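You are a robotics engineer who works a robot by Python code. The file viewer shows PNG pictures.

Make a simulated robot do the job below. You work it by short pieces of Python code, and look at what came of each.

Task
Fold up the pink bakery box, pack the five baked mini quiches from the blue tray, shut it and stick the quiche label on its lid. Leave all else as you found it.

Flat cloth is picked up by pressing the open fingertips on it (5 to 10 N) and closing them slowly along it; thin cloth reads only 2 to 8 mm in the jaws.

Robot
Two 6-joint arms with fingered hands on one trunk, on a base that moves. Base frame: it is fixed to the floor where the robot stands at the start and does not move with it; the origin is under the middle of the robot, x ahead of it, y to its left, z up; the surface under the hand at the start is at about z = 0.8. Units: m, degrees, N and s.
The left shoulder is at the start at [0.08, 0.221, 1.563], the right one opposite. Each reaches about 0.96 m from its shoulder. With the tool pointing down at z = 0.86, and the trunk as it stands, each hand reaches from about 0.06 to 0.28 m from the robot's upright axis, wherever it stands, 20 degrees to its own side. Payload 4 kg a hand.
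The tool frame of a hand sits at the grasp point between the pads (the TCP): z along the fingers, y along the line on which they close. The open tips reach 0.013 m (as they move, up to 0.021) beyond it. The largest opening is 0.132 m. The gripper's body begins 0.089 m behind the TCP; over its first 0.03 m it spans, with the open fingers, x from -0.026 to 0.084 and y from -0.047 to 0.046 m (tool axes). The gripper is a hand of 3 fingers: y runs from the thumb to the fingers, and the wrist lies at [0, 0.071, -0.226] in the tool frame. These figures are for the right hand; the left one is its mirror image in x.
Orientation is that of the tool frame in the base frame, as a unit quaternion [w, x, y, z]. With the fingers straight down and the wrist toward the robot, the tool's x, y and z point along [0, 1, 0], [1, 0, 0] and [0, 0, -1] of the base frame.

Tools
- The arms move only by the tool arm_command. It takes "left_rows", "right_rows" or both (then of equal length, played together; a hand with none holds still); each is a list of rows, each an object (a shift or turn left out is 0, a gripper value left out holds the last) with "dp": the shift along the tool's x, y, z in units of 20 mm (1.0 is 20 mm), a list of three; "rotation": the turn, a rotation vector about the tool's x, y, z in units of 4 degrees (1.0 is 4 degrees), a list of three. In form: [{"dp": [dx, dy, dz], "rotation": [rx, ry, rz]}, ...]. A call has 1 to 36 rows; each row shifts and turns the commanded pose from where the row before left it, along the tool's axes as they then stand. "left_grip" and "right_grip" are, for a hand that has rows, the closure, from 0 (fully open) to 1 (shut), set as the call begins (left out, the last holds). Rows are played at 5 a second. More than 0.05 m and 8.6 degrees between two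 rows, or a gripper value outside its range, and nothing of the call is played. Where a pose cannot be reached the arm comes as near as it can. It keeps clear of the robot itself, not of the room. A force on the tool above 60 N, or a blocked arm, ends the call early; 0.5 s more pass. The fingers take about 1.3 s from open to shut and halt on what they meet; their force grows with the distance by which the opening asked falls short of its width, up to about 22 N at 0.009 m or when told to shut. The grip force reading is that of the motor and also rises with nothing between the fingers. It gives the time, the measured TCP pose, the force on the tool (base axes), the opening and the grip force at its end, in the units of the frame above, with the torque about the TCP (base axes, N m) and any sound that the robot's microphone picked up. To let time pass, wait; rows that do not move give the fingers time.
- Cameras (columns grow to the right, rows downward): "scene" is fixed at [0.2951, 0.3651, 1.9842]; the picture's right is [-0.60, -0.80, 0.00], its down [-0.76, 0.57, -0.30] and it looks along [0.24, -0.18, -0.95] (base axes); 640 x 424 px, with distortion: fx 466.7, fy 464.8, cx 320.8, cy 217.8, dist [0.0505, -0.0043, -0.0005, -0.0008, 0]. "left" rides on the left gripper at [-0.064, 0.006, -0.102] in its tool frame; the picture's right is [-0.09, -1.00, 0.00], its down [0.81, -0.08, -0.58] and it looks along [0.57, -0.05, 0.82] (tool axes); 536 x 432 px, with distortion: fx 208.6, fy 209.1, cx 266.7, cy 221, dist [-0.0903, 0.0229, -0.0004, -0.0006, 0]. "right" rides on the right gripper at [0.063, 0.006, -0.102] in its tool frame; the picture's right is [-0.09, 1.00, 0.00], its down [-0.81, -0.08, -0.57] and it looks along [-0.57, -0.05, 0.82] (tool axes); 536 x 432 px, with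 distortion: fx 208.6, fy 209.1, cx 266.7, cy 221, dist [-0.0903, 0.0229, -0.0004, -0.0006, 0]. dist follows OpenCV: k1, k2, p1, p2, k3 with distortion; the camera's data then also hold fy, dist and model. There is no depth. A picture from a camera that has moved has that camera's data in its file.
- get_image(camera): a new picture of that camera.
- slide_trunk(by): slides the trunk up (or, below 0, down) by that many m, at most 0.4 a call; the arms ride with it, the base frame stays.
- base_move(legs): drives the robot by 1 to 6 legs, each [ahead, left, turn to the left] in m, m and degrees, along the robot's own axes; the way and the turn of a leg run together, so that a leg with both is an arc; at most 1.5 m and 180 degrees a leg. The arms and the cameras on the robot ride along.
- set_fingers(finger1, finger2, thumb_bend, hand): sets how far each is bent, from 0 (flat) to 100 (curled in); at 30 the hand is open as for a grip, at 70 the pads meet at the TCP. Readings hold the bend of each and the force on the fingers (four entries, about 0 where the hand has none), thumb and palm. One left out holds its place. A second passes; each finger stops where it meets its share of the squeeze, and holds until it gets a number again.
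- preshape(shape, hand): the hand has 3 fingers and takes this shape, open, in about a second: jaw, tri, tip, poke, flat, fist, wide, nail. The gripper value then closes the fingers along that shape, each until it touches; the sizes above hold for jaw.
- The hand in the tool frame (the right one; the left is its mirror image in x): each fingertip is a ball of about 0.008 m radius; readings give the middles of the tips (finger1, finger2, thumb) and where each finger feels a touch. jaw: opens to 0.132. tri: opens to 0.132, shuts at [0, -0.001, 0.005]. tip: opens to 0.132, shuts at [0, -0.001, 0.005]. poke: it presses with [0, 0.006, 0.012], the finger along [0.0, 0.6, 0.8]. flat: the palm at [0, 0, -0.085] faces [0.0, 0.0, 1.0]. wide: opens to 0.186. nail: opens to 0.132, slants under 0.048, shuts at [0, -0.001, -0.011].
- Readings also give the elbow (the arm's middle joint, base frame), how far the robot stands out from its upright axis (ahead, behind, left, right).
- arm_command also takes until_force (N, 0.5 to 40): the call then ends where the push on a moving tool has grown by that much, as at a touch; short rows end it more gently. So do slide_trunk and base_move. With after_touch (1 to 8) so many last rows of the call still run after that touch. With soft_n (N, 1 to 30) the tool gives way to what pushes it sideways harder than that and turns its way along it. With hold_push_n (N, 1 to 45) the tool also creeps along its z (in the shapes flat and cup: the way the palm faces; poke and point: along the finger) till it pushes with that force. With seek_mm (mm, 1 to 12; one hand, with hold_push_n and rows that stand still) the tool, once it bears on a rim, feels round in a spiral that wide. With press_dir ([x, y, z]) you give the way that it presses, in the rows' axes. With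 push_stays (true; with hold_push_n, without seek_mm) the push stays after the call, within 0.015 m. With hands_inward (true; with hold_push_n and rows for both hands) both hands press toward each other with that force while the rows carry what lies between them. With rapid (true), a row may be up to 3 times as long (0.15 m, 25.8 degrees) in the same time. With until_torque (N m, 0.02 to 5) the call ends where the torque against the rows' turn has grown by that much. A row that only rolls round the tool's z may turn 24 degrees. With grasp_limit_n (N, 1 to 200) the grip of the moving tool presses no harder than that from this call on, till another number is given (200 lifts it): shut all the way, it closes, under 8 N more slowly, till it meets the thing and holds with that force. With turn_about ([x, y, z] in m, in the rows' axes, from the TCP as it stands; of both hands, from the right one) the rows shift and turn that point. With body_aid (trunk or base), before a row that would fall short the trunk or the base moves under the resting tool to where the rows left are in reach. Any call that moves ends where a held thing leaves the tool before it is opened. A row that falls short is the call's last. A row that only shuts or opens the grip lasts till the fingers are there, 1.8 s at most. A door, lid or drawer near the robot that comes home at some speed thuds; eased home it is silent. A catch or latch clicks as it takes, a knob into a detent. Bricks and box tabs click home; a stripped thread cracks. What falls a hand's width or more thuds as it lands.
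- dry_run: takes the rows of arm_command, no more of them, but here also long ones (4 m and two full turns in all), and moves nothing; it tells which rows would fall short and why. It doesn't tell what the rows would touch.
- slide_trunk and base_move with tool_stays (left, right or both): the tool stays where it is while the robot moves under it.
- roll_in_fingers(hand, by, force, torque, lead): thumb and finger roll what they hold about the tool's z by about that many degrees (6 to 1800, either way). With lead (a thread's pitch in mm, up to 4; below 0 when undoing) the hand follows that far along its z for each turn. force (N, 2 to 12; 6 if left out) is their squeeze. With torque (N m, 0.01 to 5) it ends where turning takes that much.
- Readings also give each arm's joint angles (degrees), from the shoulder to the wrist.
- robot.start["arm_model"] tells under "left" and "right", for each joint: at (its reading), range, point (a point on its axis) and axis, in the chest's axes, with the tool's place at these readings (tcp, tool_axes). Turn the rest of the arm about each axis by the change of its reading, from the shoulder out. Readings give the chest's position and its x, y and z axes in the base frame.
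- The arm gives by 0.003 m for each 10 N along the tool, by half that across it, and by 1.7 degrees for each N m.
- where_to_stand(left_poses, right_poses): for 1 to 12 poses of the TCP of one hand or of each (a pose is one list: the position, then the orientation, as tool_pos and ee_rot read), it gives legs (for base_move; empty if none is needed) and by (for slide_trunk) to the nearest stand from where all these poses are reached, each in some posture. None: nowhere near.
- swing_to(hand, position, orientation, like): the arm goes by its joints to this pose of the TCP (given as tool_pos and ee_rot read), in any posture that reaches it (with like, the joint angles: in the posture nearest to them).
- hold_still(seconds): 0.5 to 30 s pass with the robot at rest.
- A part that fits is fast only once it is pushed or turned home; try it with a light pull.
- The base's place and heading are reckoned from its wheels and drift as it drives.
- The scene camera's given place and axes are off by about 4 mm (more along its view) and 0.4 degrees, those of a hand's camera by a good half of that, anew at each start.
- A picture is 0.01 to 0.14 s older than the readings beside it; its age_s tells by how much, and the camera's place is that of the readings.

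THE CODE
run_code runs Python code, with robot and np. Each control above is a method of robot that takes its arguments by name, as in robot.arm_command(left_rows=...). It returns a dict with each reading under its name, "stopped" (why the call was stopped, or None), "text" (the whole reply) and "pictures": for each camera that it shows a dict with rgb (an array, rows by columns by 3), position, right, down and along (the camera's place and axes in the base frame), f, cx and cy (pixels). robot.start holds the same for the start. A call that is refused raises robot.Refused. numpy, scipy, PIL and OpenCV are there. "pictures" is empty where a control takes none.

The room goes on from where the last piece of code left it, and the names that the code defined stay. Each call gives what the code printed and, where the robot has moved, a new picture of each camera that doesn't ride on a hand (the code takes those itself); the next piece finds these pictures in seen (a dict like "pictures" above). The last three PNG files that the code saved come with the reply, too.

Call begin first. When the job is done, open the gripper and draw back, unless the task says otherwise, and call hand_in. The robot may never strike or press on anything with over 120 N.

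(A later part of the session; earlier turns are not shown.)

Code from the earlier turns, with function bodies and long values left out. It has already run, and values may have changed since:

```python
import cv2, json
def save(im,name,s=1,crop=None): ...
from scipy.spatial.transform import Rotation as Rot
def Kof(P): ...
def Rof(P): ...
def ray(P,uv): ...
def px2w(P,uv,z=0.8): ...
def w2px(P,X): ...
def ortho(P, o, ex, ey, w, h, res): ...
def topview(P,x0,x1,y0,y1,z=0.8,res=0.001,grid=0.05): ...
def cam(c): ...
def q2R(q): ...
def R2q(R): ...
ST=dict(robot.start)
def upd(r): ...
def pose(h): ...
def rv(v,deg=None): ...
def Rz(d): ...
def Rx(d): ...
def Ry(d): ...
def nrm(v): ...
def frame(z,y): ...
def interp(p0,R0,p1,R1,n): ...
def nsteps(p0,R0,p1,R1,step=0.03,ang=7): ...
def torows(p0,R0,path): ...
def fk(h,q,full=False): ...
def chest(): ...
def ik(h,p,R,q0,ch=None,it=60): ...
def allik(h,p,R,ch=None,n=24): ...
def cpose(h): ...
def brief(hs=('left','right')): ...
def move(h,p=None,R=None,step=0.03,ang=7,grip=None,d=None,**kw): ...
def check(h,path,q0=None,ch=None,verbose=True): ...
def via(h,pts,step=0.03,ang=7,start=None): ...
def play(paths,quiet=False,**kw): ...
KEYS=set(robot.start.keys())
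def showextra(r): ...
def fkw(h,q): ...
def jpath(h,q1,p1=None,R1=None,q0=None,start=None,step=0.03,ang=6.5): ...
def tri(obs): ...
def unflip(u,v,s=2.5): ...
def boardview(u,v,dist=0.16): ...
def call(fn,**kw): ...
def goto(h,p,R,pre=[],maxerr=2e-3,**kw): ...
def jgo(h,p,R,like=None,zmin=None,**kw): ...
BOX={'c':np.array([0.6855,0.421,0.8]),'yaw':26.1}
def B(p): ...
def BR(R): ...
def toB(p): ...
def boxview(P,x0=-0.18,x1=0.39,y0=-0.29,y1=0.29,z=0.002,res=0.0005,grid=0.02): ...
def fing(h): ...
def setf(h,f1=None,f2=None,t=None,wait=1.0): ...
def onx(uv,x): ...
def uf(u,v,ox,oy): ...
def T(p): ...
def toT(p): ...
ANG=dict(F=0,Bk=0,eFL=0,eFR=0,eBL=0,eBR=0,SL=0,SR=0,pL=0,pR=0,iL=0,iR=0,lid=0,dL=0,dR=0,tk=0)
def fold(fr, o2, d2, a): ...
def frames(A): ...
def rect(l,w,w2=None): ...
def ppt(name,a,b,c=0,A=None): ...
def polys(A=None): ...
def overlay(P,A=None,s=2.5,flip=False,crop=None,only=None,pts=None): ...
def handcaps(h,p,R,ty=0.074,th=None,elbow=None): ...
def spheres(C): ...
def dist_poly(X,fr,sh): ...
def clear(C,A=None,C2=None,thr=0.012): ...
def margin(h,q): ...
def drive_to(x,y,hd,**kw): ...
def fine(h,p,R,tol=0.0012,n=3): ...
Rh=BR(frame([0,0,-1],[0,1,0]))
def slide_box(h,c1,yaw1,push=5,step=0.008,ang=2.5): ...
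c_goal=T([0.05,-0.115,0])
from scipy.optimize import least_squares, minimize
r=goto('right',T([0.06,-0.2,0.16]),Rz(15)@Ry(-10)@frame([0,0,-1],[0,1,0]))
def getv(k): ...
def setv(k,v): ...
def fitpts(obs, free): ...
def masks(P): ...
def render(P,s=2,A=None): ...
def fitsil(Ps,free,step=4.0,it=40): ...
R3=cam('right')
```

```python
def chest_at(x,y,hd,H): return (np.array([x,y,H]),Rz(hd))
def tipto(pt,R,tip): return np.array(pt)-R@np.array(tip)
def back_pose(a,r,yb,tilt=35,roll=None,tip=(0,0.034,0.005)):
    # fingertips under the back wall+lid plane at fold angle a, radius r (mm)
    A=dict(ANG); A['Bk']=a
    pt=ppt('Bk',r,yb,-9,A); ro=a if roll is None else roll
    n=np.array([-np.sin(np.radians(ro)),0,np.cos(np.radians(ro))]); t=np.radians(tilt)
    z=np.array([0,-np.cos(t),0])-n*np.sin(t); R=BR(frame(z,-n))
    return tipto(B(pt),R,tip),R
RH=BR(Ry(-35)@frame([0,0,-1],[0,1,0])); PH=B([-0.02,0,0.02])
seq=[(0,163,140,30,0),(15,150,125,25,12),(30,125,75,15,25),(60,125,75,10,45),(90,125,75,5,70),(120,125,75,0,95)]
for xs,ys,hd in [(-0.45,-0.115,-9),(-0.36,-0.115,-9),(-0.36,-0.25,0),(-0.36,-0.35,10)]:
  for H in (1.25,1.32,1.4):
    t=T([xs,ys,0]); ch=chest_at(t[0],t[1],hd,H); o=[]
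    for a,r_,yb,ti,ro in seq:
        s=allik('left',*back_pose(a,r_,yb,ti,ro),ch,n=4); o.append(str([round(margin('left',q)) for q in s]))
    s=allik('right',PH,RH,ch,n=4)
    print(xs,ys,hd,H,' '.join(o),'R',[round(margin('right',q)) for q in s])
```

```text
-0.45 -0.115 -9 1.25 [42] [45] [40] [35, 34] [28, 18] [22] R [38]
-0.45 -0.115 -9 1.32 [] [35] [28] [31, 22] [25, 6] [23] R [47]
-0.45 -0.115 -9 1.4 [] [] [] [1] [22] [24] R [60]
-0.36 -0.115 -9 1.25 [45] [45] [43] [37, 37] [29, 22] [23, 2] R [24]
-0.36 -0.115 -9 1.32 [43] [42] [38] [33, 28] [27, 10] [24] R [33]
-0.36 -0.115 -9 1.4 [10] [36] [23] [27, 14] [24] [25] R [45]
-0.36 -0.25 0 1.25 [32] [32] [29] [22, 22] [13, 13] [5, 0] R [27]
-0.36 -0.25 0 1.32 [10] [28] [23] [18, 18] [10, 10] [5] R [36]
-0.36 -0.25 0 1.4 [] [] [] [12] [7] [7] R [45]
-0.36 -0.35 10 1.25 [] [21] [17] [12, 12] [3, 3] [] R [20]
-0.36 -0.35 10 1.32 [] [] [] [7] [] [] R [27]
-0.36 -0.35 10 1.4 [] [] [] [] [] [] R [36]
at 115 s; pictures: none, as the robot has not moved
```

```python
def elbow(h,q):
    cp,cR=chest(); return cR@fk(h,q,True)[2][3]+cp
def tips(h):
    t=np.array(ST[h+'_fingertips']); return (t[0,1]+t[1,1])/2,-t[2,1]
def curcaps(h): return handcaps(h,*pose(h),*tips(h),np.array(ST[h+'_elbow']))
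def other(h): return 'left' if h=='right' else 'right'
def audit(h,pa,As=None,ty=None,th=None,every=1,q0=None,thr=0.012,C2=None):
    w,m,Q=check(h,pa,q0=q0); C2=curcaps(other(h)) if C2 is None else C2
    if ty is None: ty,th=tips(h)
    last=None
    for i in list(range(0,len(pa)-1,every))+[len(pa)-1]:
        c=clear(handcaps(h,*pa[i],ty,th,elbow(h,Q[i])),None if As is None else As[i],C2,thr)
        if c and c!=last: print('  ',i,c)
        last=c
    return w<2e-3 and m>0.5
r=goto('right',B([-0.05,0,0.19]),RH)
r=call('slide_trunk',by=-0.105)
t=T([-0.37,-0.115,0]); r=drive_to(t[0],t[1],-9,tool_stays='right')
R4=cam('right'); fitsil([R4],['x','y','yaw'],step=2)
PH=B([-0.02,0,0.02]); RH=BR(Ry(-35)@frame([0,0,-1],[0,1,0]))
pa=via('right',[(PH+[0,0,0.015],RH)]); audit('right',pa)
save(overlay(R4,flip=True,s=2),'a.png')
```

```text
t=116.0 stop=None
 R p=[0.6159, 0.4163, 0.9877] F=[0.0, -0.2, 0.2] w=0.1307 gf=0.0 q=[-12, 2, 0, 113, -28, -72, -99]
t=117.9 stop=None
 L p=[0.5864, 0.976, 0.8926] F=[0.4, -0.7, 0.6] w=0.0001 gf=22.4 q=[18, 7, 0, 115, -40, -102, -110]
 R p=[0.6149, 0.4172, 0.8825] F=[1.0, 0.2, -0.7] w=0.1307 gf=0.1 q=[-12, 2, 0, 112, -28, -72, -99]
 base [0.0448, 0.6358, -9.0] chest [0.0457, 0.6394, 1.3333]
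t=120.3 stop=None
 L p=[0.6661, 0.9724, 0.8913] F=[-0.4, -0.2, -0.1] w=0.0001 gf=21.7 q=[18, 7, 0, 115, -40, -102, -110]
 R p=[0.6139, 0.417, 0.8835] F=[-0.9, 0.7, -0.8] w=0.1307 gf=0.0 q=[-14, -10, 0, 125, -30, -73, -97]
 base [0.1283, 0.6307, -9.0] chest [0.1271, 0.6343, 1.3328]
{'x': np.float64(667.8), 'y': np.float64(441.3), 'yaw': 23.2} 2248 T: [ 0.1922 -0.2173  0.    ]
check right err 0.0000 margin 26.2 [-17.  -6.   0. 113. -33. -67. -91.]
at 120 s; pictures: scene, a.png
```

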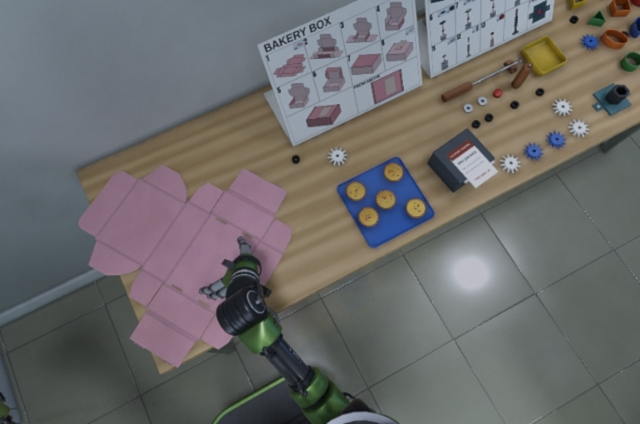

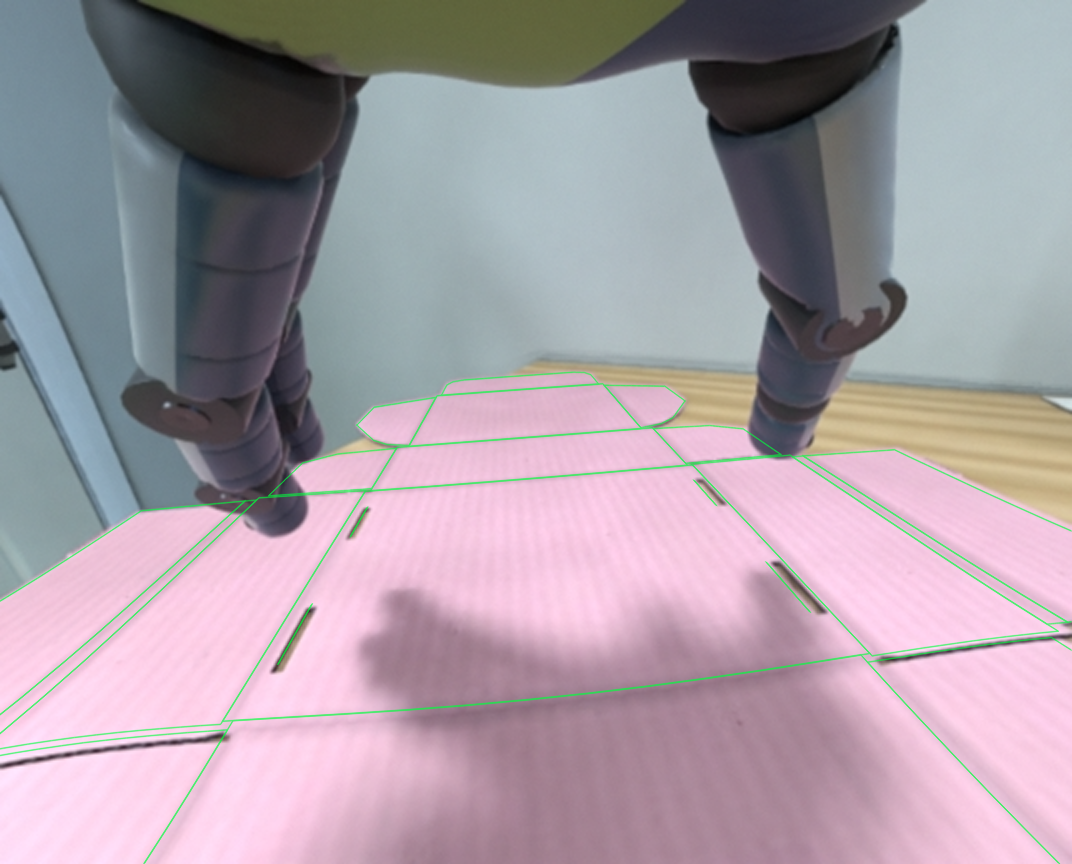

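```python
BOX['c']=B([-0.0015,-0.001,0]); BOX['yaw']=23.5
KEYS|={'left_touch','right_touch'}
def mean_force(h,t=0.6):
    upd(robot.hold_still(seconds=t)); return np.array(ST[h+'_wrist_force'])
def press(h,F=6,maxd=0.03,dirn=(0,0,-1)):
    dirn=nrm(dirn)
    r=move(h,d=dirn*maxd,step=0.002,until_force=3,quiet=True)
    for i in range(5):
        f=-mean_force(h)@dirn
        if f>F-1: break
        move(h,d=dirn*min(0.002,(F-f)*0.0003),quiet=True)
    brief([h]); print(' B:',toB(pose(h)[0]),ST[h+'_finger forces'])
r=play({'right':pa}); press('right',7)
setf('left',55,55,30); setf('left',t=5)
tipL=(0,0.034,0.005)
def back_seq(seq):
    out=[];As=[]
    for s0,s1 in zip(seq[:-1],seq[1:]):
        n=int(np.ceil(abs(s1[0]-s0[0])/3))
        for i in range(1,n+1):
            s=np.array(s0)+(np.array(s1)-np.array(s0))*i/n; out.append(back_pose(*s)); As.append(dict(ANG,Bk=s[0]))
    return out,As
seq=[(-5,163,140,30,0),(12,163,135,28,10),(30,125,75,15,25),(60,125,75,10,45),(90,125,75,5,70),(120,125,75,0,95)]
p0,R0=back_pose(*seq[0]); pre=p0+Rz(BOX['yaw'])@np.array([0,0.08,0])
print(allik('left',pre,R0))
q1=min(allik('left',pre,R0),key=lambda q:np.abs(q-ST['left_joint angles']).sum())
pa0=jpath('left',q1,pre,R0); audit('left',pa0); print(toT([p for p,_ in pa0]))
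pa1,As=back_seq(seq); audit('left',[(p0,R0)]+pa1,[ANG]+As,q0=q1,every=2)
```

```text
t=121.4 stop=None
 R p=[0.6489, 0.4345, 0.8362] F=[0.3, 0.5, 0.3] w=0.1307 gf=0.1 q=[-17, -6, 0, 114, -33, -68, -90]
  !! stopped in row 10 (right hand): the force on the tool changed by as much as was asked; the commanded pose now lies on the row's line, as far along as the tool got
t=129.1 stop=None
 R p=[0.6505, 0.4326, 0.8201] F=[-0.7, -2.3, 7.5] w=0.1312 gf=0.0 q=[-16, -7, 0, 111, -32, -65, -89]
 B: [-0.0178 -0.0001  0.0201] [7.3, 0.0, 0.0, 0.1, 0.0, 0.0]
left fingers [55.0, 55.0, 29.0] [[-0.0128, 0.033, 0.0048], [0.011, 0.0327, 0.0047], [0.0001, -0.0747, 0.0045]] forces [0.0, 0.0, 0.1, 0.1, 0.0, 0.0] w 0.0935
left fingers [55.0, 55.0, 4.0] [[-0.0128, 0.033, 0.0048], [0.011, 0.0327, 0.0047], [0.0004, -0.1002, -0.0103]] forces [0.1, 0.1, 0.0, 0.1, 0.1, 0.1] w 0.1186
[array([  20.561 ,   21.1228,    0.    ,   51.5444,  -76.8107,   81.8607, -109.1771]), array([ 20.5634,  21.1537,   0.    ,  51.4802, 103.1912, -81.8711,  70.792 ])]
check left err 0.0008 margin 21.3 [  21.   21.    0.   52.  -77.   82. -109.]
[[0.1319 0.3279 0.0907]
 [0.1552 0.3461 0.0908]
 [0.1785 0.3615 0.0922]
 [0.2019 0.3737 0.0946]
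 [0.2251 0.3825 0.0975]
 [0.248  0.3877 0.1006]
 [0.2703 0.3891 0.1035]
 [0.2918 0.3867 0.1057]
 [0.3121 0.3806 0.1071]
 [0.3309 0.3709 0.1073]
 [0.3465 0.3589 0.1063]
 [0.3602 0.3441 0.104 ]
 [0.3715 0.3269 0.1003]
 [0.3802 0.3076 0.0954]
 [0.3861 0.2865 0.0892]
 [0.3888 0.264  0.0819]
 [0.3882 0.2404 0.0736]
 [0.384  0.2164 0.0646]
 [0.3763 0.1923 0.0551]
 [0.365  0.1685 0.0454]
 [0.3501 0.1457 0.0359]
 [0.3317 0.1241 0.0267]
 [0.312  0.1059 0.019 ]
 [0.2899 0.0895 0.012 ]
 [0.2812 0.0841 0.0098]]
check left err 0.0688 margin 0.0 [  -6.   -1.    0.   90.  -93.   92. -172.]
   0 {'dL': ('f1b', 4)}
   2 {'dL': ('f2b', -10)}
   6 {'dL': ('f1b', -10)}
   8 {'lid': ('f1tip', 11), 'dL': ('f1b', -10)}
   10 {'lid': ('f1tip', -2), 'dL': ('f1a', -12)}
   12 {'lid': ('f1b', -4), 'dL': ('f2a', -12)}
   18 {'lid': ('f1b', -4), 'dL': ('f1a', -12)}
   20 {'lid': ('f1b', -4), 'dL': ('f1a', -13)}
   22 {'lid': ('f1tip', -4), 'dL': ('f1a', -12)}
   24 {'lid': ('f1tip', -5), 'dL': ('f2a', -12)}
   26 {'lid': ('f1tip', -5), 'dL': ('f1a', -13)}
   28 {'lid': ('f1tip', -5), 'dL': ('f2a', -13)}
   30 {'lid': ('f1tip', -5), 'dL': ('f2a', -11)}
   32 {'lid': ('f1tip', -5), 'dL': ('f1a', -10)}
   34 {'lid': ('f1tip', -5), 'dL': ('f1a', -10), 'other': ('thtip', 'neck', 28)}
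   36 {'lid': ('f1tip', -6), 'dL': ('f1a', -9), 'other': ('thtip', 'neck', 20)}
   38 {'lid': ('f1tip', -6), 'dL': ('f1a', -8), 'other': ('thtip', 'neck', 18)}
   40 {'lid': ('f1tip', -6), 'dL': ('f1a', -7), 'other': ('thtip', 'neck', 24)}
   42 {'lid': ('f1tip', -6), 'dL': ('f1a', -6)}
at 134 s; pictures: scene
```

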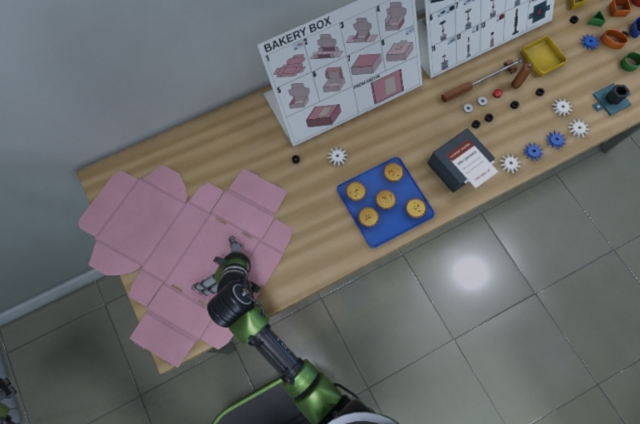

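```python
def turn_about(h,pt,Rw,**kw):
    p,R=pose(h); return move(h,pt+Rw@(p-pt),Rw@R,**kw)
def tipw(h,i):
    p,R=pose(h); return p+R@np.array(ST[h+'_fingertips'][i])
print([toB(tipw('right',i)) for i in range(3)])
turn_about('right',tipw('right',0),rv(Rz(BOX['yaw'])@[1,0,0],3.0)); mean_force('right'); brief(['right']); print(ST['right_finger forces'])
setf('left',45,45,None); setf('left',t=70)
def back_pose(a,r,yb,tilt=10,roll=None,tip=(0,-0.01,0.004)):
    A=dict(ANG); A['Bk']=a
    pt=ppt('Bk',r,yb,-9,A); ro=a if roll is None else roll
    n=np.array([-np.sin(np.radians(ro)),0,np.cos(np.radians(ro))]); t=np.radians(tilt)
    z=np.array([0,-np.cos(t),0])-n*np.sin(t); R=BR(frame(z,n))
    return tipto(B(pt),R,tip),R
seq=[(-5,163,140,15,0),(12,163,135,15,10),(30,140,85,3,25),(60,140,85,0,45),(90,140,85,0,70),(120,140,85,0,95)]
p0,R0=back_pose(*seq[0]); pre=p0+Rz(BOX['yaw'])@np.array([0,0.07,0])
sols=allik('left',pre,R0); print(sols)
for q1 in sols:
    pa0=jpath('left',q1,pre,R0); audit('left',pa0); print(toT([p for p,_ in pa0]).min(0),toT([p for p,_ in pa0]).max(0))
    pa1,As=back_seq(seq); audit('left',[(p0,R0)]+pa1,[ANG]+As,q0=q1,every=3)
```

```text
[array([-0.024 ,  0.0742,  0.0102]), array([-0.0042,  0.0736,  0.0228]), array([-0.0158, -0.0744,  0.0149])]
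t=135.1 stop=None
 R p=[0.6504, 0.435, 0.8181] F=[-2.4, 0.4, 11.0] w=0.1310 gf=0.0 q=[-15, -6, 0, 111, -30, -65, -90]
t=135.7 stop=None
 R p=[0.6505, 0.4346, 0.8181] F=[-2.6, -0.3, 11.9] w=0.1317 gf=0.0 q=[-15, -6, 0, 111, -30, -65, -90]
[4.7, 0.0, 0.1, 0.0, 6.2, 0.0]
left fingers [45.0, 45.0, 5.0] [[-0.0117, 0.0492, 0.0044], [0.0119, 0.0492, 0.005], [0.0004, -0.1002, -0.0103]] forces [0.0, 0.0, 0.1, 0.1, 0.0, 0.0] w 0.1351
left fingers [45.0, 45.0, 70.0] [[-0.0117, 0.0492, 0.0044], [0.0119, 0.0492, 0.005], [-0.0003, -0.0095, 0.004]] forces [0.0, 0.0, 0.0, 0.1, 0.0, 0.0] w 0.0443
[array([ 17.3976,  18.9272,   0.    ,  64.4285,  34.8022, -76.1135, -81.3667]), array([  17.3897,   18.9031,    0.    ,   64.4658, -145.1984,   76.1192,   98.646 ])]
check left err 0.0000 margin 15.1 [ 17.  19.   0.  64.  35. -76. -81.]
[ 0.1281  0.0874 -0.0159] [0.2791 0.2922 0.074 ]
check left err 0.0002 margin 28.2 [ -20.  -15.    0.  104.   32.    4. -126.]
   3 {'dL': ('thtip', 0)}
   9 {'lid': ('thtip', 6), 'dL': ('thtip', 0)}
   12 {'lid': ('thtip', 0), 'eBL': ('cam', 8), 'dL': ('thtip', 4)}
   15 {'lid': ('thtip', 0), 'eBL': ('cam', 9), 'dL': ('thtip', 4)}
   21 {'lid': ('thtip', 0), 'eBL': ('cam', 10), 'dL': ('thtip', 4)}
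   24 {'lid': ('thtip', 0), 'eBL': ('cam', 11), 'dL': ('thtip', 4)}
   30 {'lid': ('thtip', 0), 'dL': ('thtip', 4)}
   42 {'lid': ('thtip', 0), 'dL': ('thtip', 4), 'other': ('f2tip', 'f2a', 29)}
check left err 0.0002 margin 17.3 [  17.   19.    0.   64. -145.   76.   99.]
[ 0.1255  0.0869 -0.0115] [0.3849 0.4097 0.2606]
check left err 0.0242 margin 0.0 [ -20.  -15.    0.  104. -147.   -5.   54.]
   3 {'dL': ('thtip', 0)}
   9 {'lid': ('thtip', 6), 'dL': ('thtip', 0)}
   12 {'lid': ('thtip', 0), 'eBL': ('cam', 8), 'dL': ('thtip', 4)}
   15 {'lid': ('thtip', 0), 'eBL': ('cam', 9), 'dL': ('thtip', 4)}
   21 {'lid': ('thtip', 0), 'eBL': ('cam', 10), 'dL': ('thtip', 4)}
   24 {'lid': ('thtip', 0), 'eBL': ('cam', 11), 'dL': ('thtip', 4)}
   30 {'lid': ('thtip', 0), 'dL': ('thtip', 4)}
   42 {'lid': ('thtip', 0), 'dL': ('thtip', 4), 'other': ('f2tip', 'f2a', 29)}
at 140 s; pictures: scene
```

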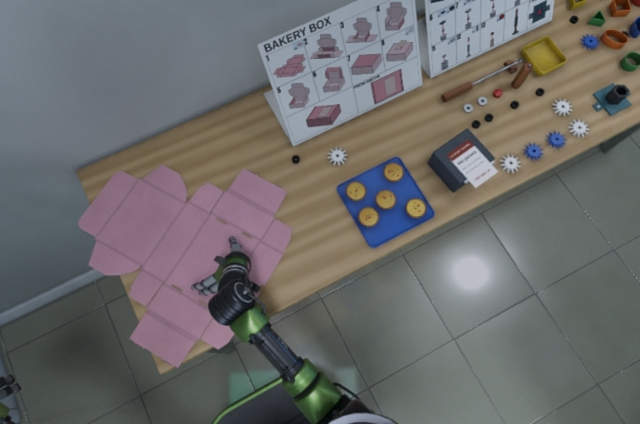

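```python
pa0=jpath('left',sols[0],pre,R0); r=play({'left':pa0})
P1=cam('left')
r=move('left',p0,R0,step=0.01); fine('left',p0,R0); print(mean_force('left',1.0))
P2=cam('left')
pa1,As=back_seq(seq[:2]); r=play({'left':pa1}); print(mean_force('left',1.0),ST['left_finger forces']); ANG['Bk']=12
P3=cam('left'); P4=cam('right')
save(np.hstack([overlay(P1,dict(ANG,Bk=0),s=1.4),overlay(P3,s=1.4)]),'a.png'); save(overlay(P4,flip=True,s=2),'b.png')
```

```text
t=143.2 stop=None
 L p=[0.8008, 0.7298, 0.7888] F=[-0.2, -0.1, 0.3] w=0.0443 gf=0.1 q=[18, 18, 0, 66, 35, -77, -82]
t=145.2 stop=None
 L p=[0.8289, 0.6639, 0.7889] F=[0.3, -0.3, 0.4] w=0.0443 gf=0.2 q=[10, 22, 0, 60, 34, -71, -75]
 fine err [-0.3783 -0.5691  0.3776]
[-0.1  0.8  0.6]
t=148.1 stop=None
 L p=[0.8294, 0.6587, 0.8363] F=[0.8, 0.9, -1.2] w=0.0435 gf=0.3 q=[8, 17, 0, 75, 30, -70, -74]
[-0.2  0.3 -1.3] [0.1, 0.0, 0.0, 0.1, 1.2, 0.1]
at 149 s; pictures: scene, a.png, b.png
```

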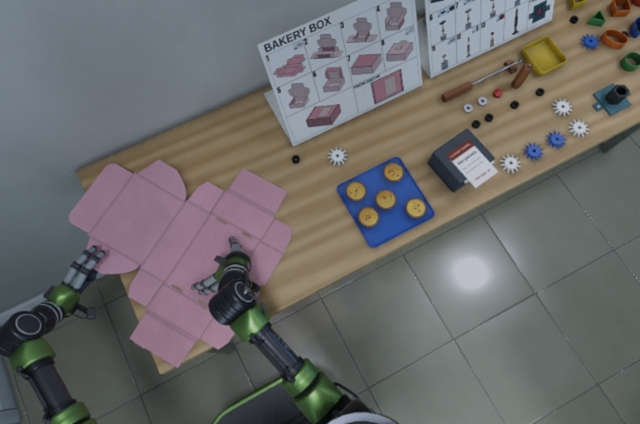

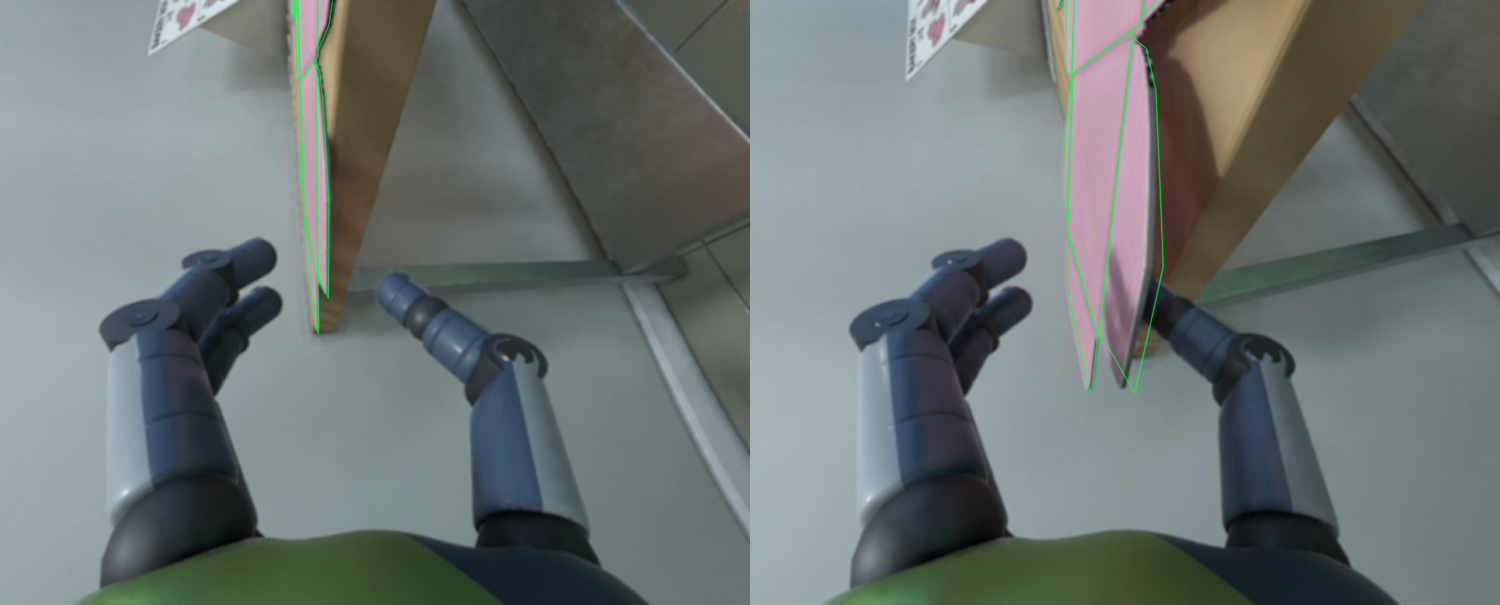

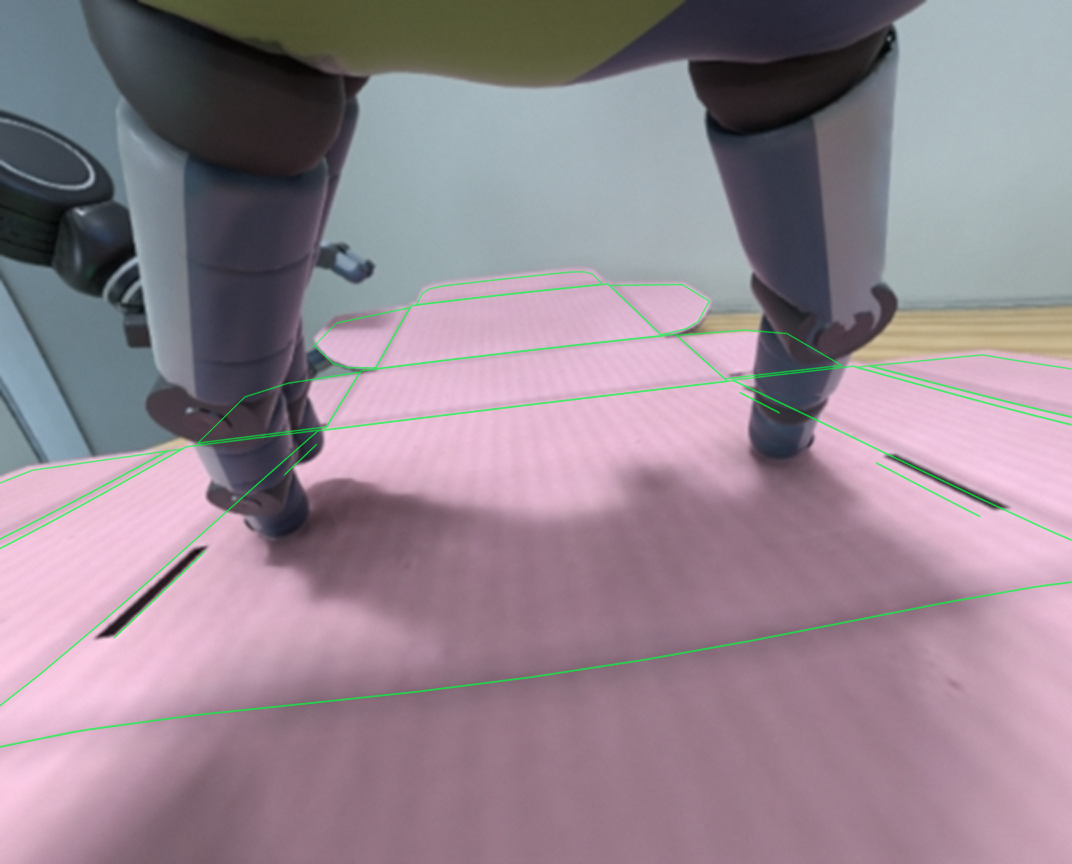

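```python
seq=[(12,163,135,15,10),(30,140,85,3,25),(45,140,85,2,35),(60,140,85,0,45),(75,140,85,0,55),(90,140,85,0,62)]
for s0,s1 in zip(seq[:-1],seq[1:]):
    pa1,As=back_seq([s0,s1]); r=play({'left':pa1},quiet=True); f=mean_force('left',0.8); ANG['Bk']=s1[0]
    print(s1[0],f,ST['left_finger forces'],toB(tipw('left',2)),ST['left_joint angles'],ST['right_finger forces'])
    if r['stopped']: break
P3=cam('left'); P4=cam('right')
save(overlay(P3,s=2),'a.png'); save(overlay(P4,flip=True,s=2),'b.png');save(overlay(cam('scene'),s=3,crop=(40,120,340,424)),'c.png')
```

```text
30 [ 1.4  1.2 -1.6] [0.1, 0.0, 0.1, 0.0, 2.2, 0.0] [0.2029 0.0884 0.0652] [2.5, 11.5, 0.0, 80.4, 37.0, -53.4, -82.8] [4.2, 0.1, 0.0, 0.0, 6.6, 0.0]
45 [ 0.8  0.4 -1.1] [0.0, 0.0, 0.0, 0.0, 2.0, 0.0] [0.1797 0.0861 0.0941] [0.3, 6.9, 0.0, 89.5, 34.2, -48.8, -85.5] [4.2, 0.1, 0.0, 0.0, 7.3, 0.0]
60 [ 1.3  0.7 -0.6] [0.0, 0.0, 0.0, 0.0, 1.7, 0.1] [0.1533 0.0867 0.1217] [-1.5, 2.7, 0.0, 96.5, 33.9, -44.0, -90.8] [4.2, 0.1, 0.0, 0.1, 7.0, 0.0]
75 [1.8 1.2 0.6] [0.0, 0.0, 0.0, 0.0, 1.6, 0.0] [0.1191 0.0879 0.1349] [-5.5, -2.8, 0.0, 103.2, 27.8, -36.3, -91.4] [4.6, 0.0, 0.0, 0.1, 6.6, 0.0]
90 [1.4 0.3 0. ] [0.1, 0.0, 0.0, 0.0, 1.4, 0.0] [0.0828 0.0862 0.1442] [-9.7, -7.3, 0.0, 107.5, 22.2, -30.0, -90.7] [4.1, 0.0, 0.0, 0.0, 7.0, 0.0]
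at 161 s; pictures: scene, a.png, b.png, c.png
```

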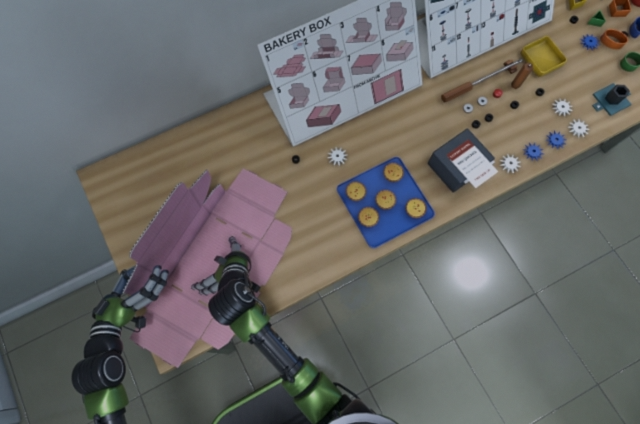

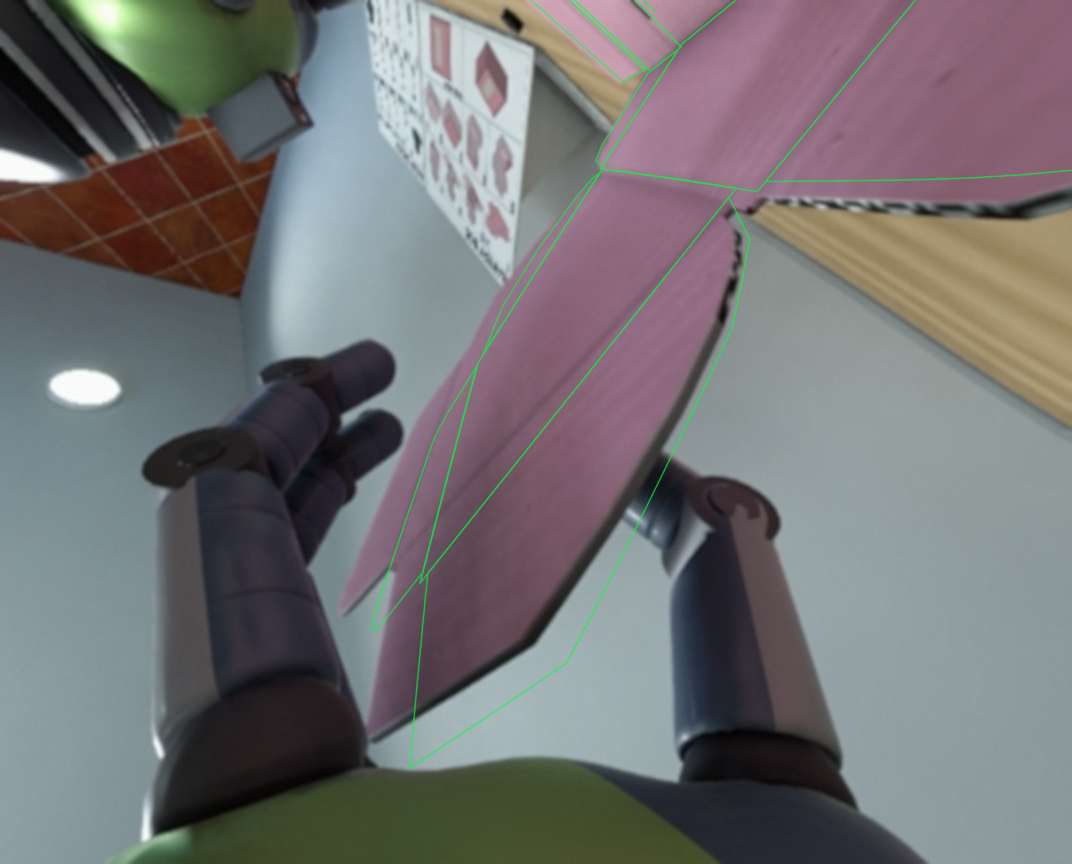

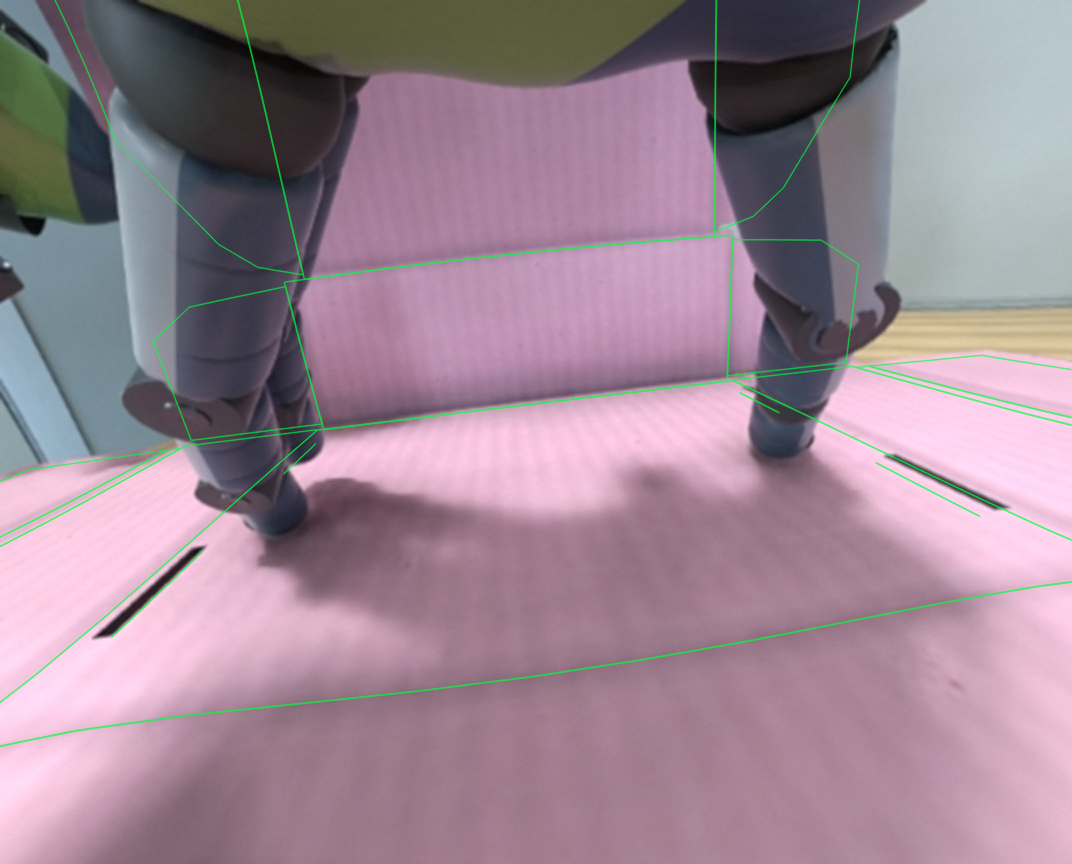

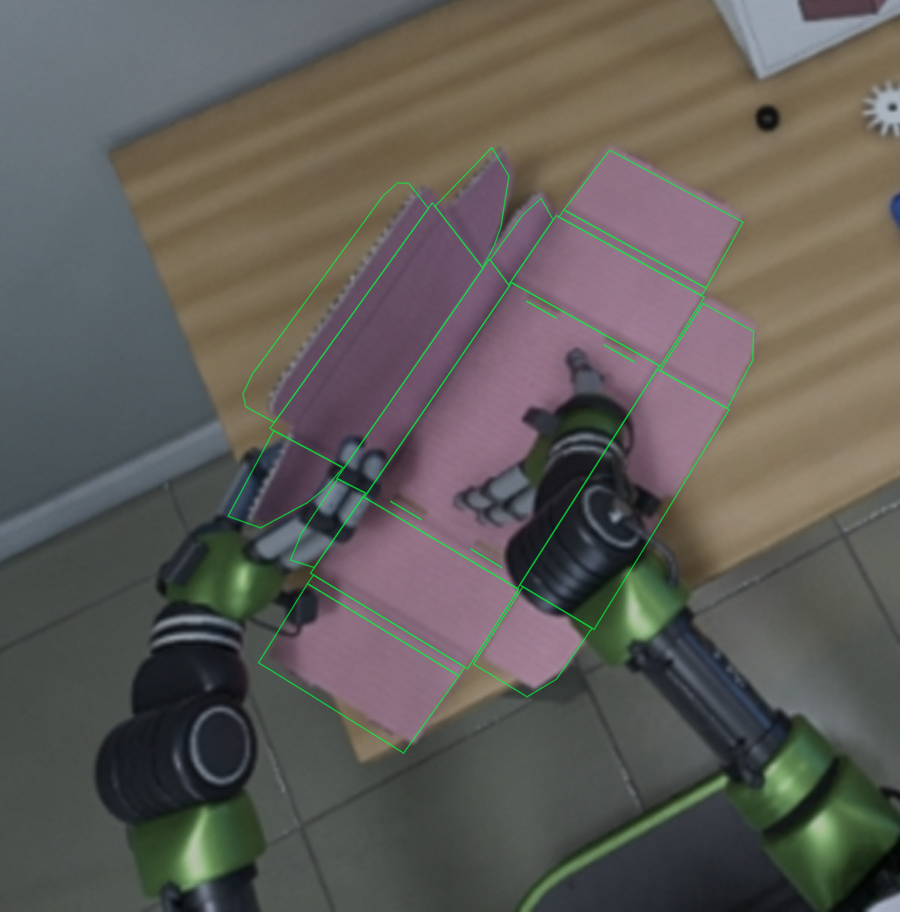

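```python
seq=[(90,140,85,0,62),(82,140,85,0,60),(74,140,85,0,55),(66,140,85,0,50),(58,140,85,0,45),(50,140,85,0,40)]
def back_seq(seq):
    out=[];As=[]
    for s0,s1 in zip(seq[:-1],seq[1:]):
        n=max(1,int(np.ceil(abs(s1[0]-s0[0])/3)))
        for i in range(1,n+1):
            s=np.array(s0)+(np.array(s1)-np.array(s0))*i/n; out.append(back_pose(*s)); As.append(dict(ANG,Bk=s[0]))
    return out,As
for s0,s1 in zip(seq[:-1],seq[1:]):
    pa1,As=back_seq([s0,s1]); r=play({'left':pa1},quiet=True); f=mean_force('left',0.8); cur=s1
    print(s1[0],f,ST['left_finger forces'],toB(tipw('left',2)))
    if r['stopped'] or ST['left_finger forces'][4]<0.15: break
ANG['Bk']=cur[0]
P3=cam('left'); P4=cam('right'); S=cam('scene')
fitsil([P3,S],['Bk','lid','dL'])
save(overlay(P3,s=2),'a.png'); save(overlay(P4,flip=True,s=2),'b.png');save(overlay(S,s=3,crop=(40,120,340,424)),'c.png')
```

```text
82 [1.7 0.7 0.2] [0.0, 0.0, 0.1, 0.0, 1.1, 0.0] [0.1013 0.0875 0.1396]
74 [ 1.5  0.1 -0.6] [0.0, 0.1, 0.1, 0.0, 0.8, 0.0] [0.1225 0.0895 0.1376]
66 [ 0.4 -0.2 -0.1] [0.0, 0.1, 0.0, 0.0, 0.6, 0.0] [0.1388 0.0848 0.1267]
58 [ 0.2 -0.2  0. ] [0.1, 0.1, 0.1, 0.0, 0.2, 0.0] [0.1546 0.0889 0.1191]
50 [ 0.2  0.2 -0.3] [0.0, 0.1, 0.0, 0.1, 0.0, 0.0] [0.1704 0.0864 0.105 ]
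{'Bk': 53.6, 'lid': -1.5, 'dL': 2.9} 5025 T: [ 0.1914 -0.219   0.    ]
at 171 s; pictures: scene, a.png, b.png, c.png
```

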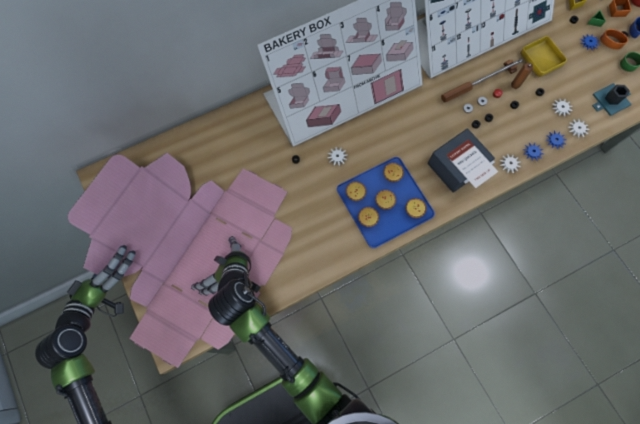

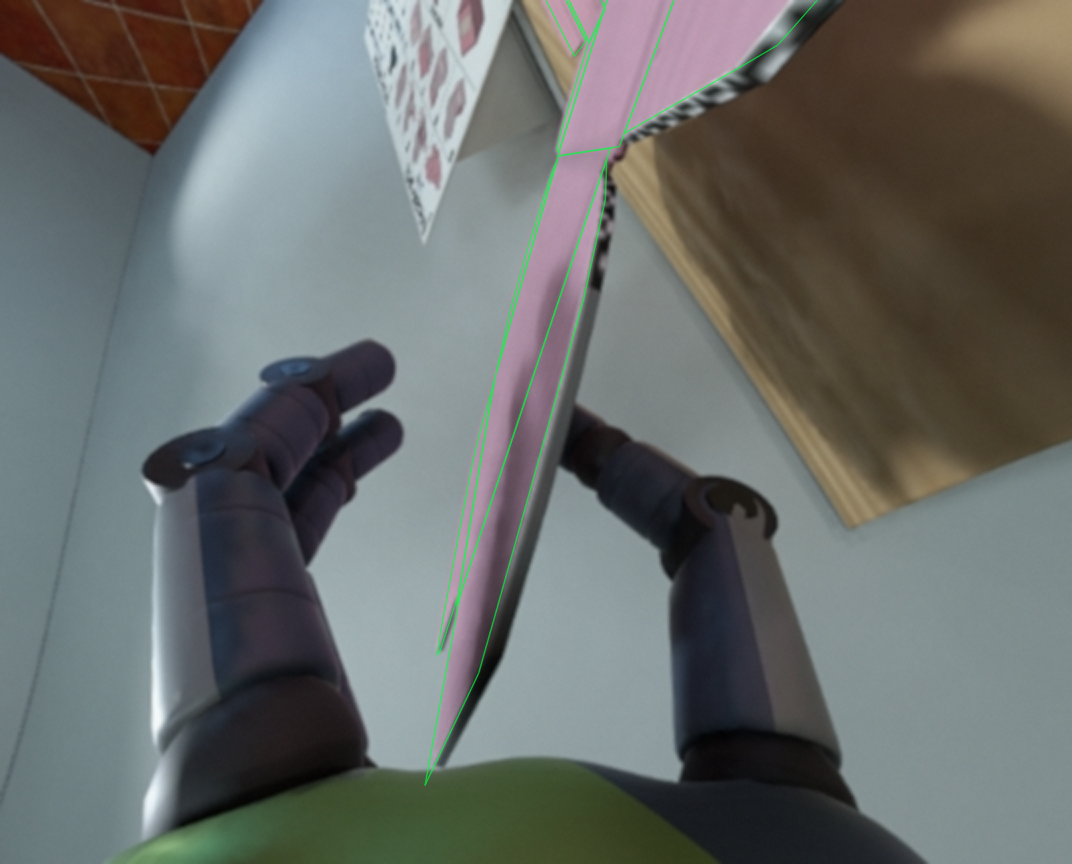

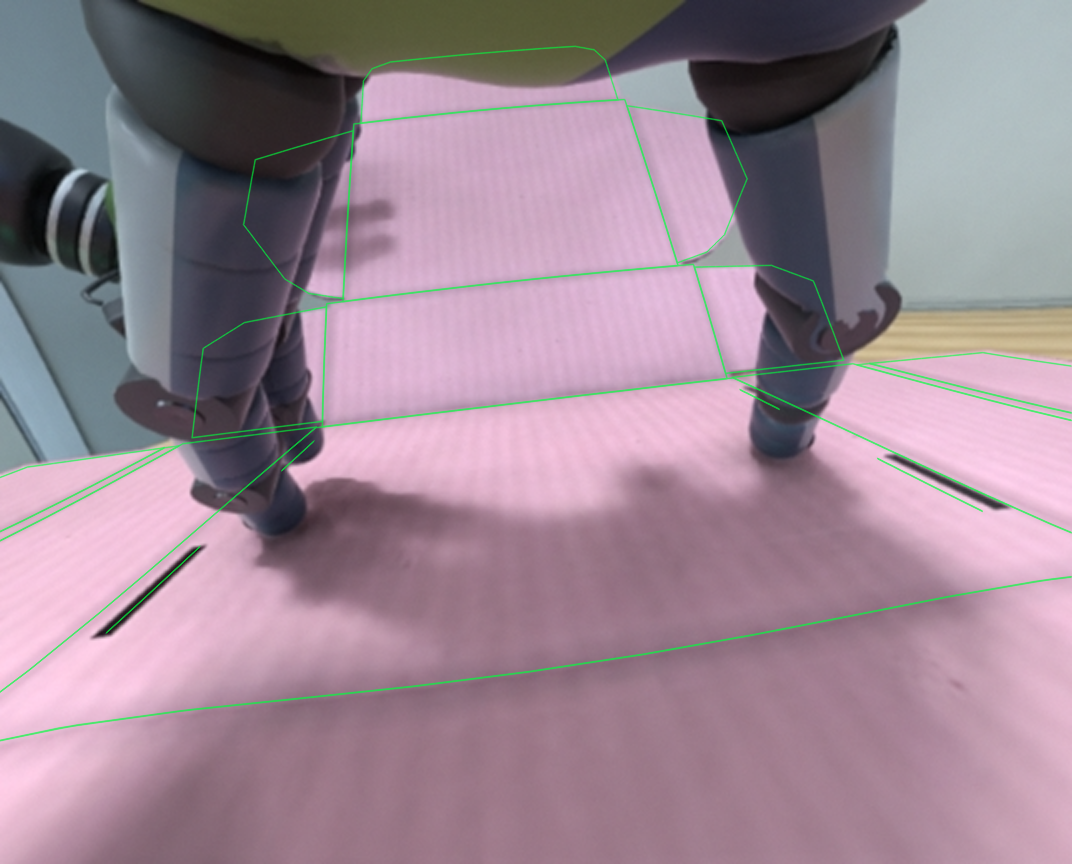

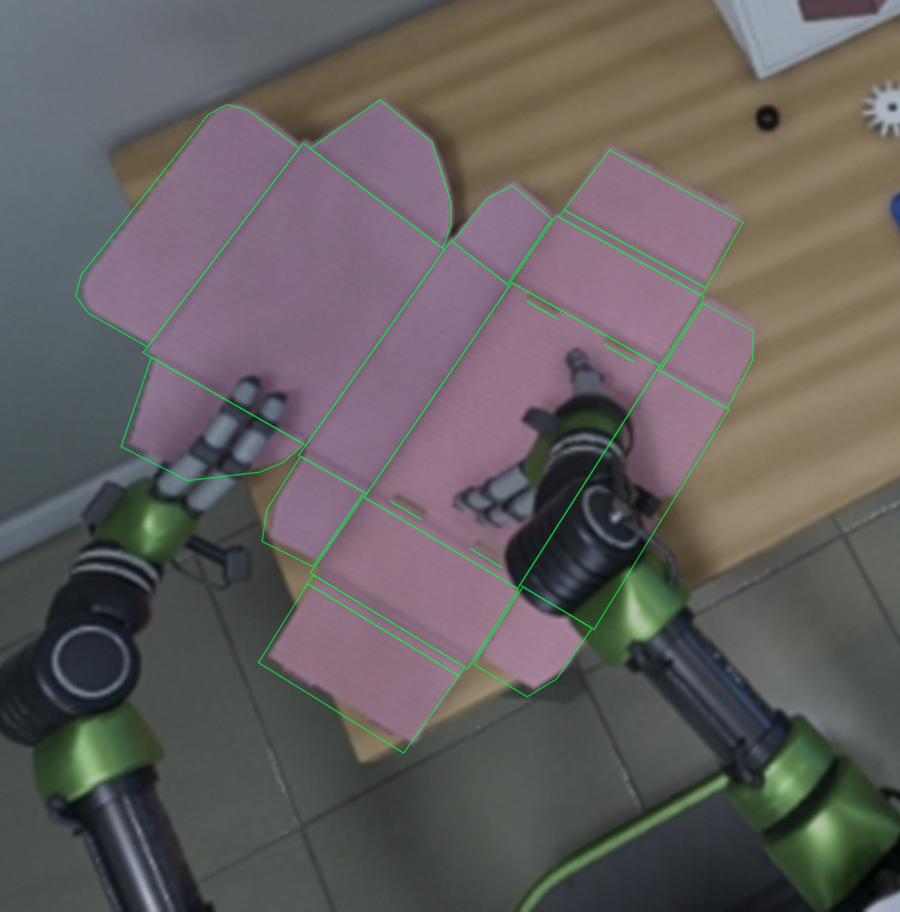

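```python
ANG['dL']=0; ANG['lid']=0
for a in (110,115,120,125,130): print(a,clear(curcaps('right'),dict(ANG,Bk=a,lid=6),thr=0.04))
seq=[(50,140,85,0,40),(75,125,85,0,55),(90,115,85,0,62),(110,115,85,0,78),(126,115,85,0,92)]
pa1,As=back_seq(seq); audit('left',pa1,As,every=3); print(np.round(check('left',pa1)[2][::3]))
```

```text
110 {'base': ('f1tip', 1), 'F': ('f1b', 39), 'SL': ('f1tip', 27), 'SR': ('thtip', 29), 'table': ('f1tip', 3)}
115 {'base': ('f1tip', 1), 'F': ('f1b', 39), 'tk': ('wrist', 28), 'SL': ('f1tip', 27), 'SR': ('thtip', 29), 'table': ('f1tip', 3)}
120 {'base': ('f1tip', 1), 'F': ('f1b', 39), 'lid': ('neck', 25), 'tk': ('wrist', 3), 'SL': ('f1tip', 27), 'SR': ('thtip', 29), 'table': ('f1tip', 3)}
125 {'base': ('f1tip', 1), 'F': ('f1b', 39), 'lid': ('neck', 6), 'tk': ('wrist', -22), 'dL': ('wrist', 34), 'SL': ('f1tip', 27), 'SR': ('thtip', 29), 'table': ('f1tip', 3)}
130 {'base': ('f1tip', 1), 'F': ('f1b', 39), 'Bk': ('f2tip', 37), 'lid': ('neck', -13), 'tk': ('wrist', -46), 'dL': ('wrist', 28), 'SL': ('f1tip', 27), 'SR': ('thtip', 29), 'table': ('f1tip', 3)}
check left err 0.0005 margin 40.3 [ -20.  -14.    0.  100.   23.    6. -114.]
   0 {'lid': ('thtip', -4), 'eBL': ('cam', 8), 'dL': ('thtip', 1)}
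   3 {'lid': ('thtip', -4), 'eBL': ('cam', 5), 'dL': ('thtip', 1)}
   6 {'lid': ('thtip', -4), 'eBL': ('cam', 4), 'dL': ('thtip', 1)}
   12 {'lid': ('thtip', -4), 'eBL': ('cam', 6), 'dL': ('thtip', 1)}
   15 {'lid': ('thtip', -4), 'eBL': ('cam', 8), 'dL': ('thtip', 1)}
   18 {'lid': ('thtip', -4), 'eBL': ('cam', 9), 'dL': ('thtip', 1)}
   21 {'lid': ('thtip', -4), 'eBL': ('cam', 10), 'dL': ('thtip', 1)}
   24 {'lid': ('thtip', -4), 'eBL': ('cam', 11), 'dL': ('thtip', 1), 'other': ('f2tip', 'f2a', 20)}
   26 {'lid': ('thtip', -4), 'eBL': ('cam', 12), 'dL': ('thtip', 1), 'iL': ('cam', 11), 'other': ('f2tip', 'f2a', 15)}
check left err 0.0005 margin 40.3 [ -20.  -14.    0.  100.   23.    6. -114.]
[[  -0.    5.    0.   91.   36.  -45.  -91.]
 [  -2.    2.    0.   95.   34.  -41.  -92.]
 [  -4.   -1.    0.   98.   32.  -37.  -93.]
 [  -6.   -3.    0.  101.   30.  -33.  -94.]
 [  -8.   -6.    0.  102.   27.  -28.  -95.]
 [ -11.   -8.    0.  103.   24.  -22.  -97.]
 [ -14.  -11.    0.  103.   21.  -14.  -99.]
 [ -16.  -12.    0.  103.   16.   -7.  -99.]
 [ -18.  -14.    0.  101.   44.    1. -132.]]
at 171 s; pictures: none, as the robot has not moved
```

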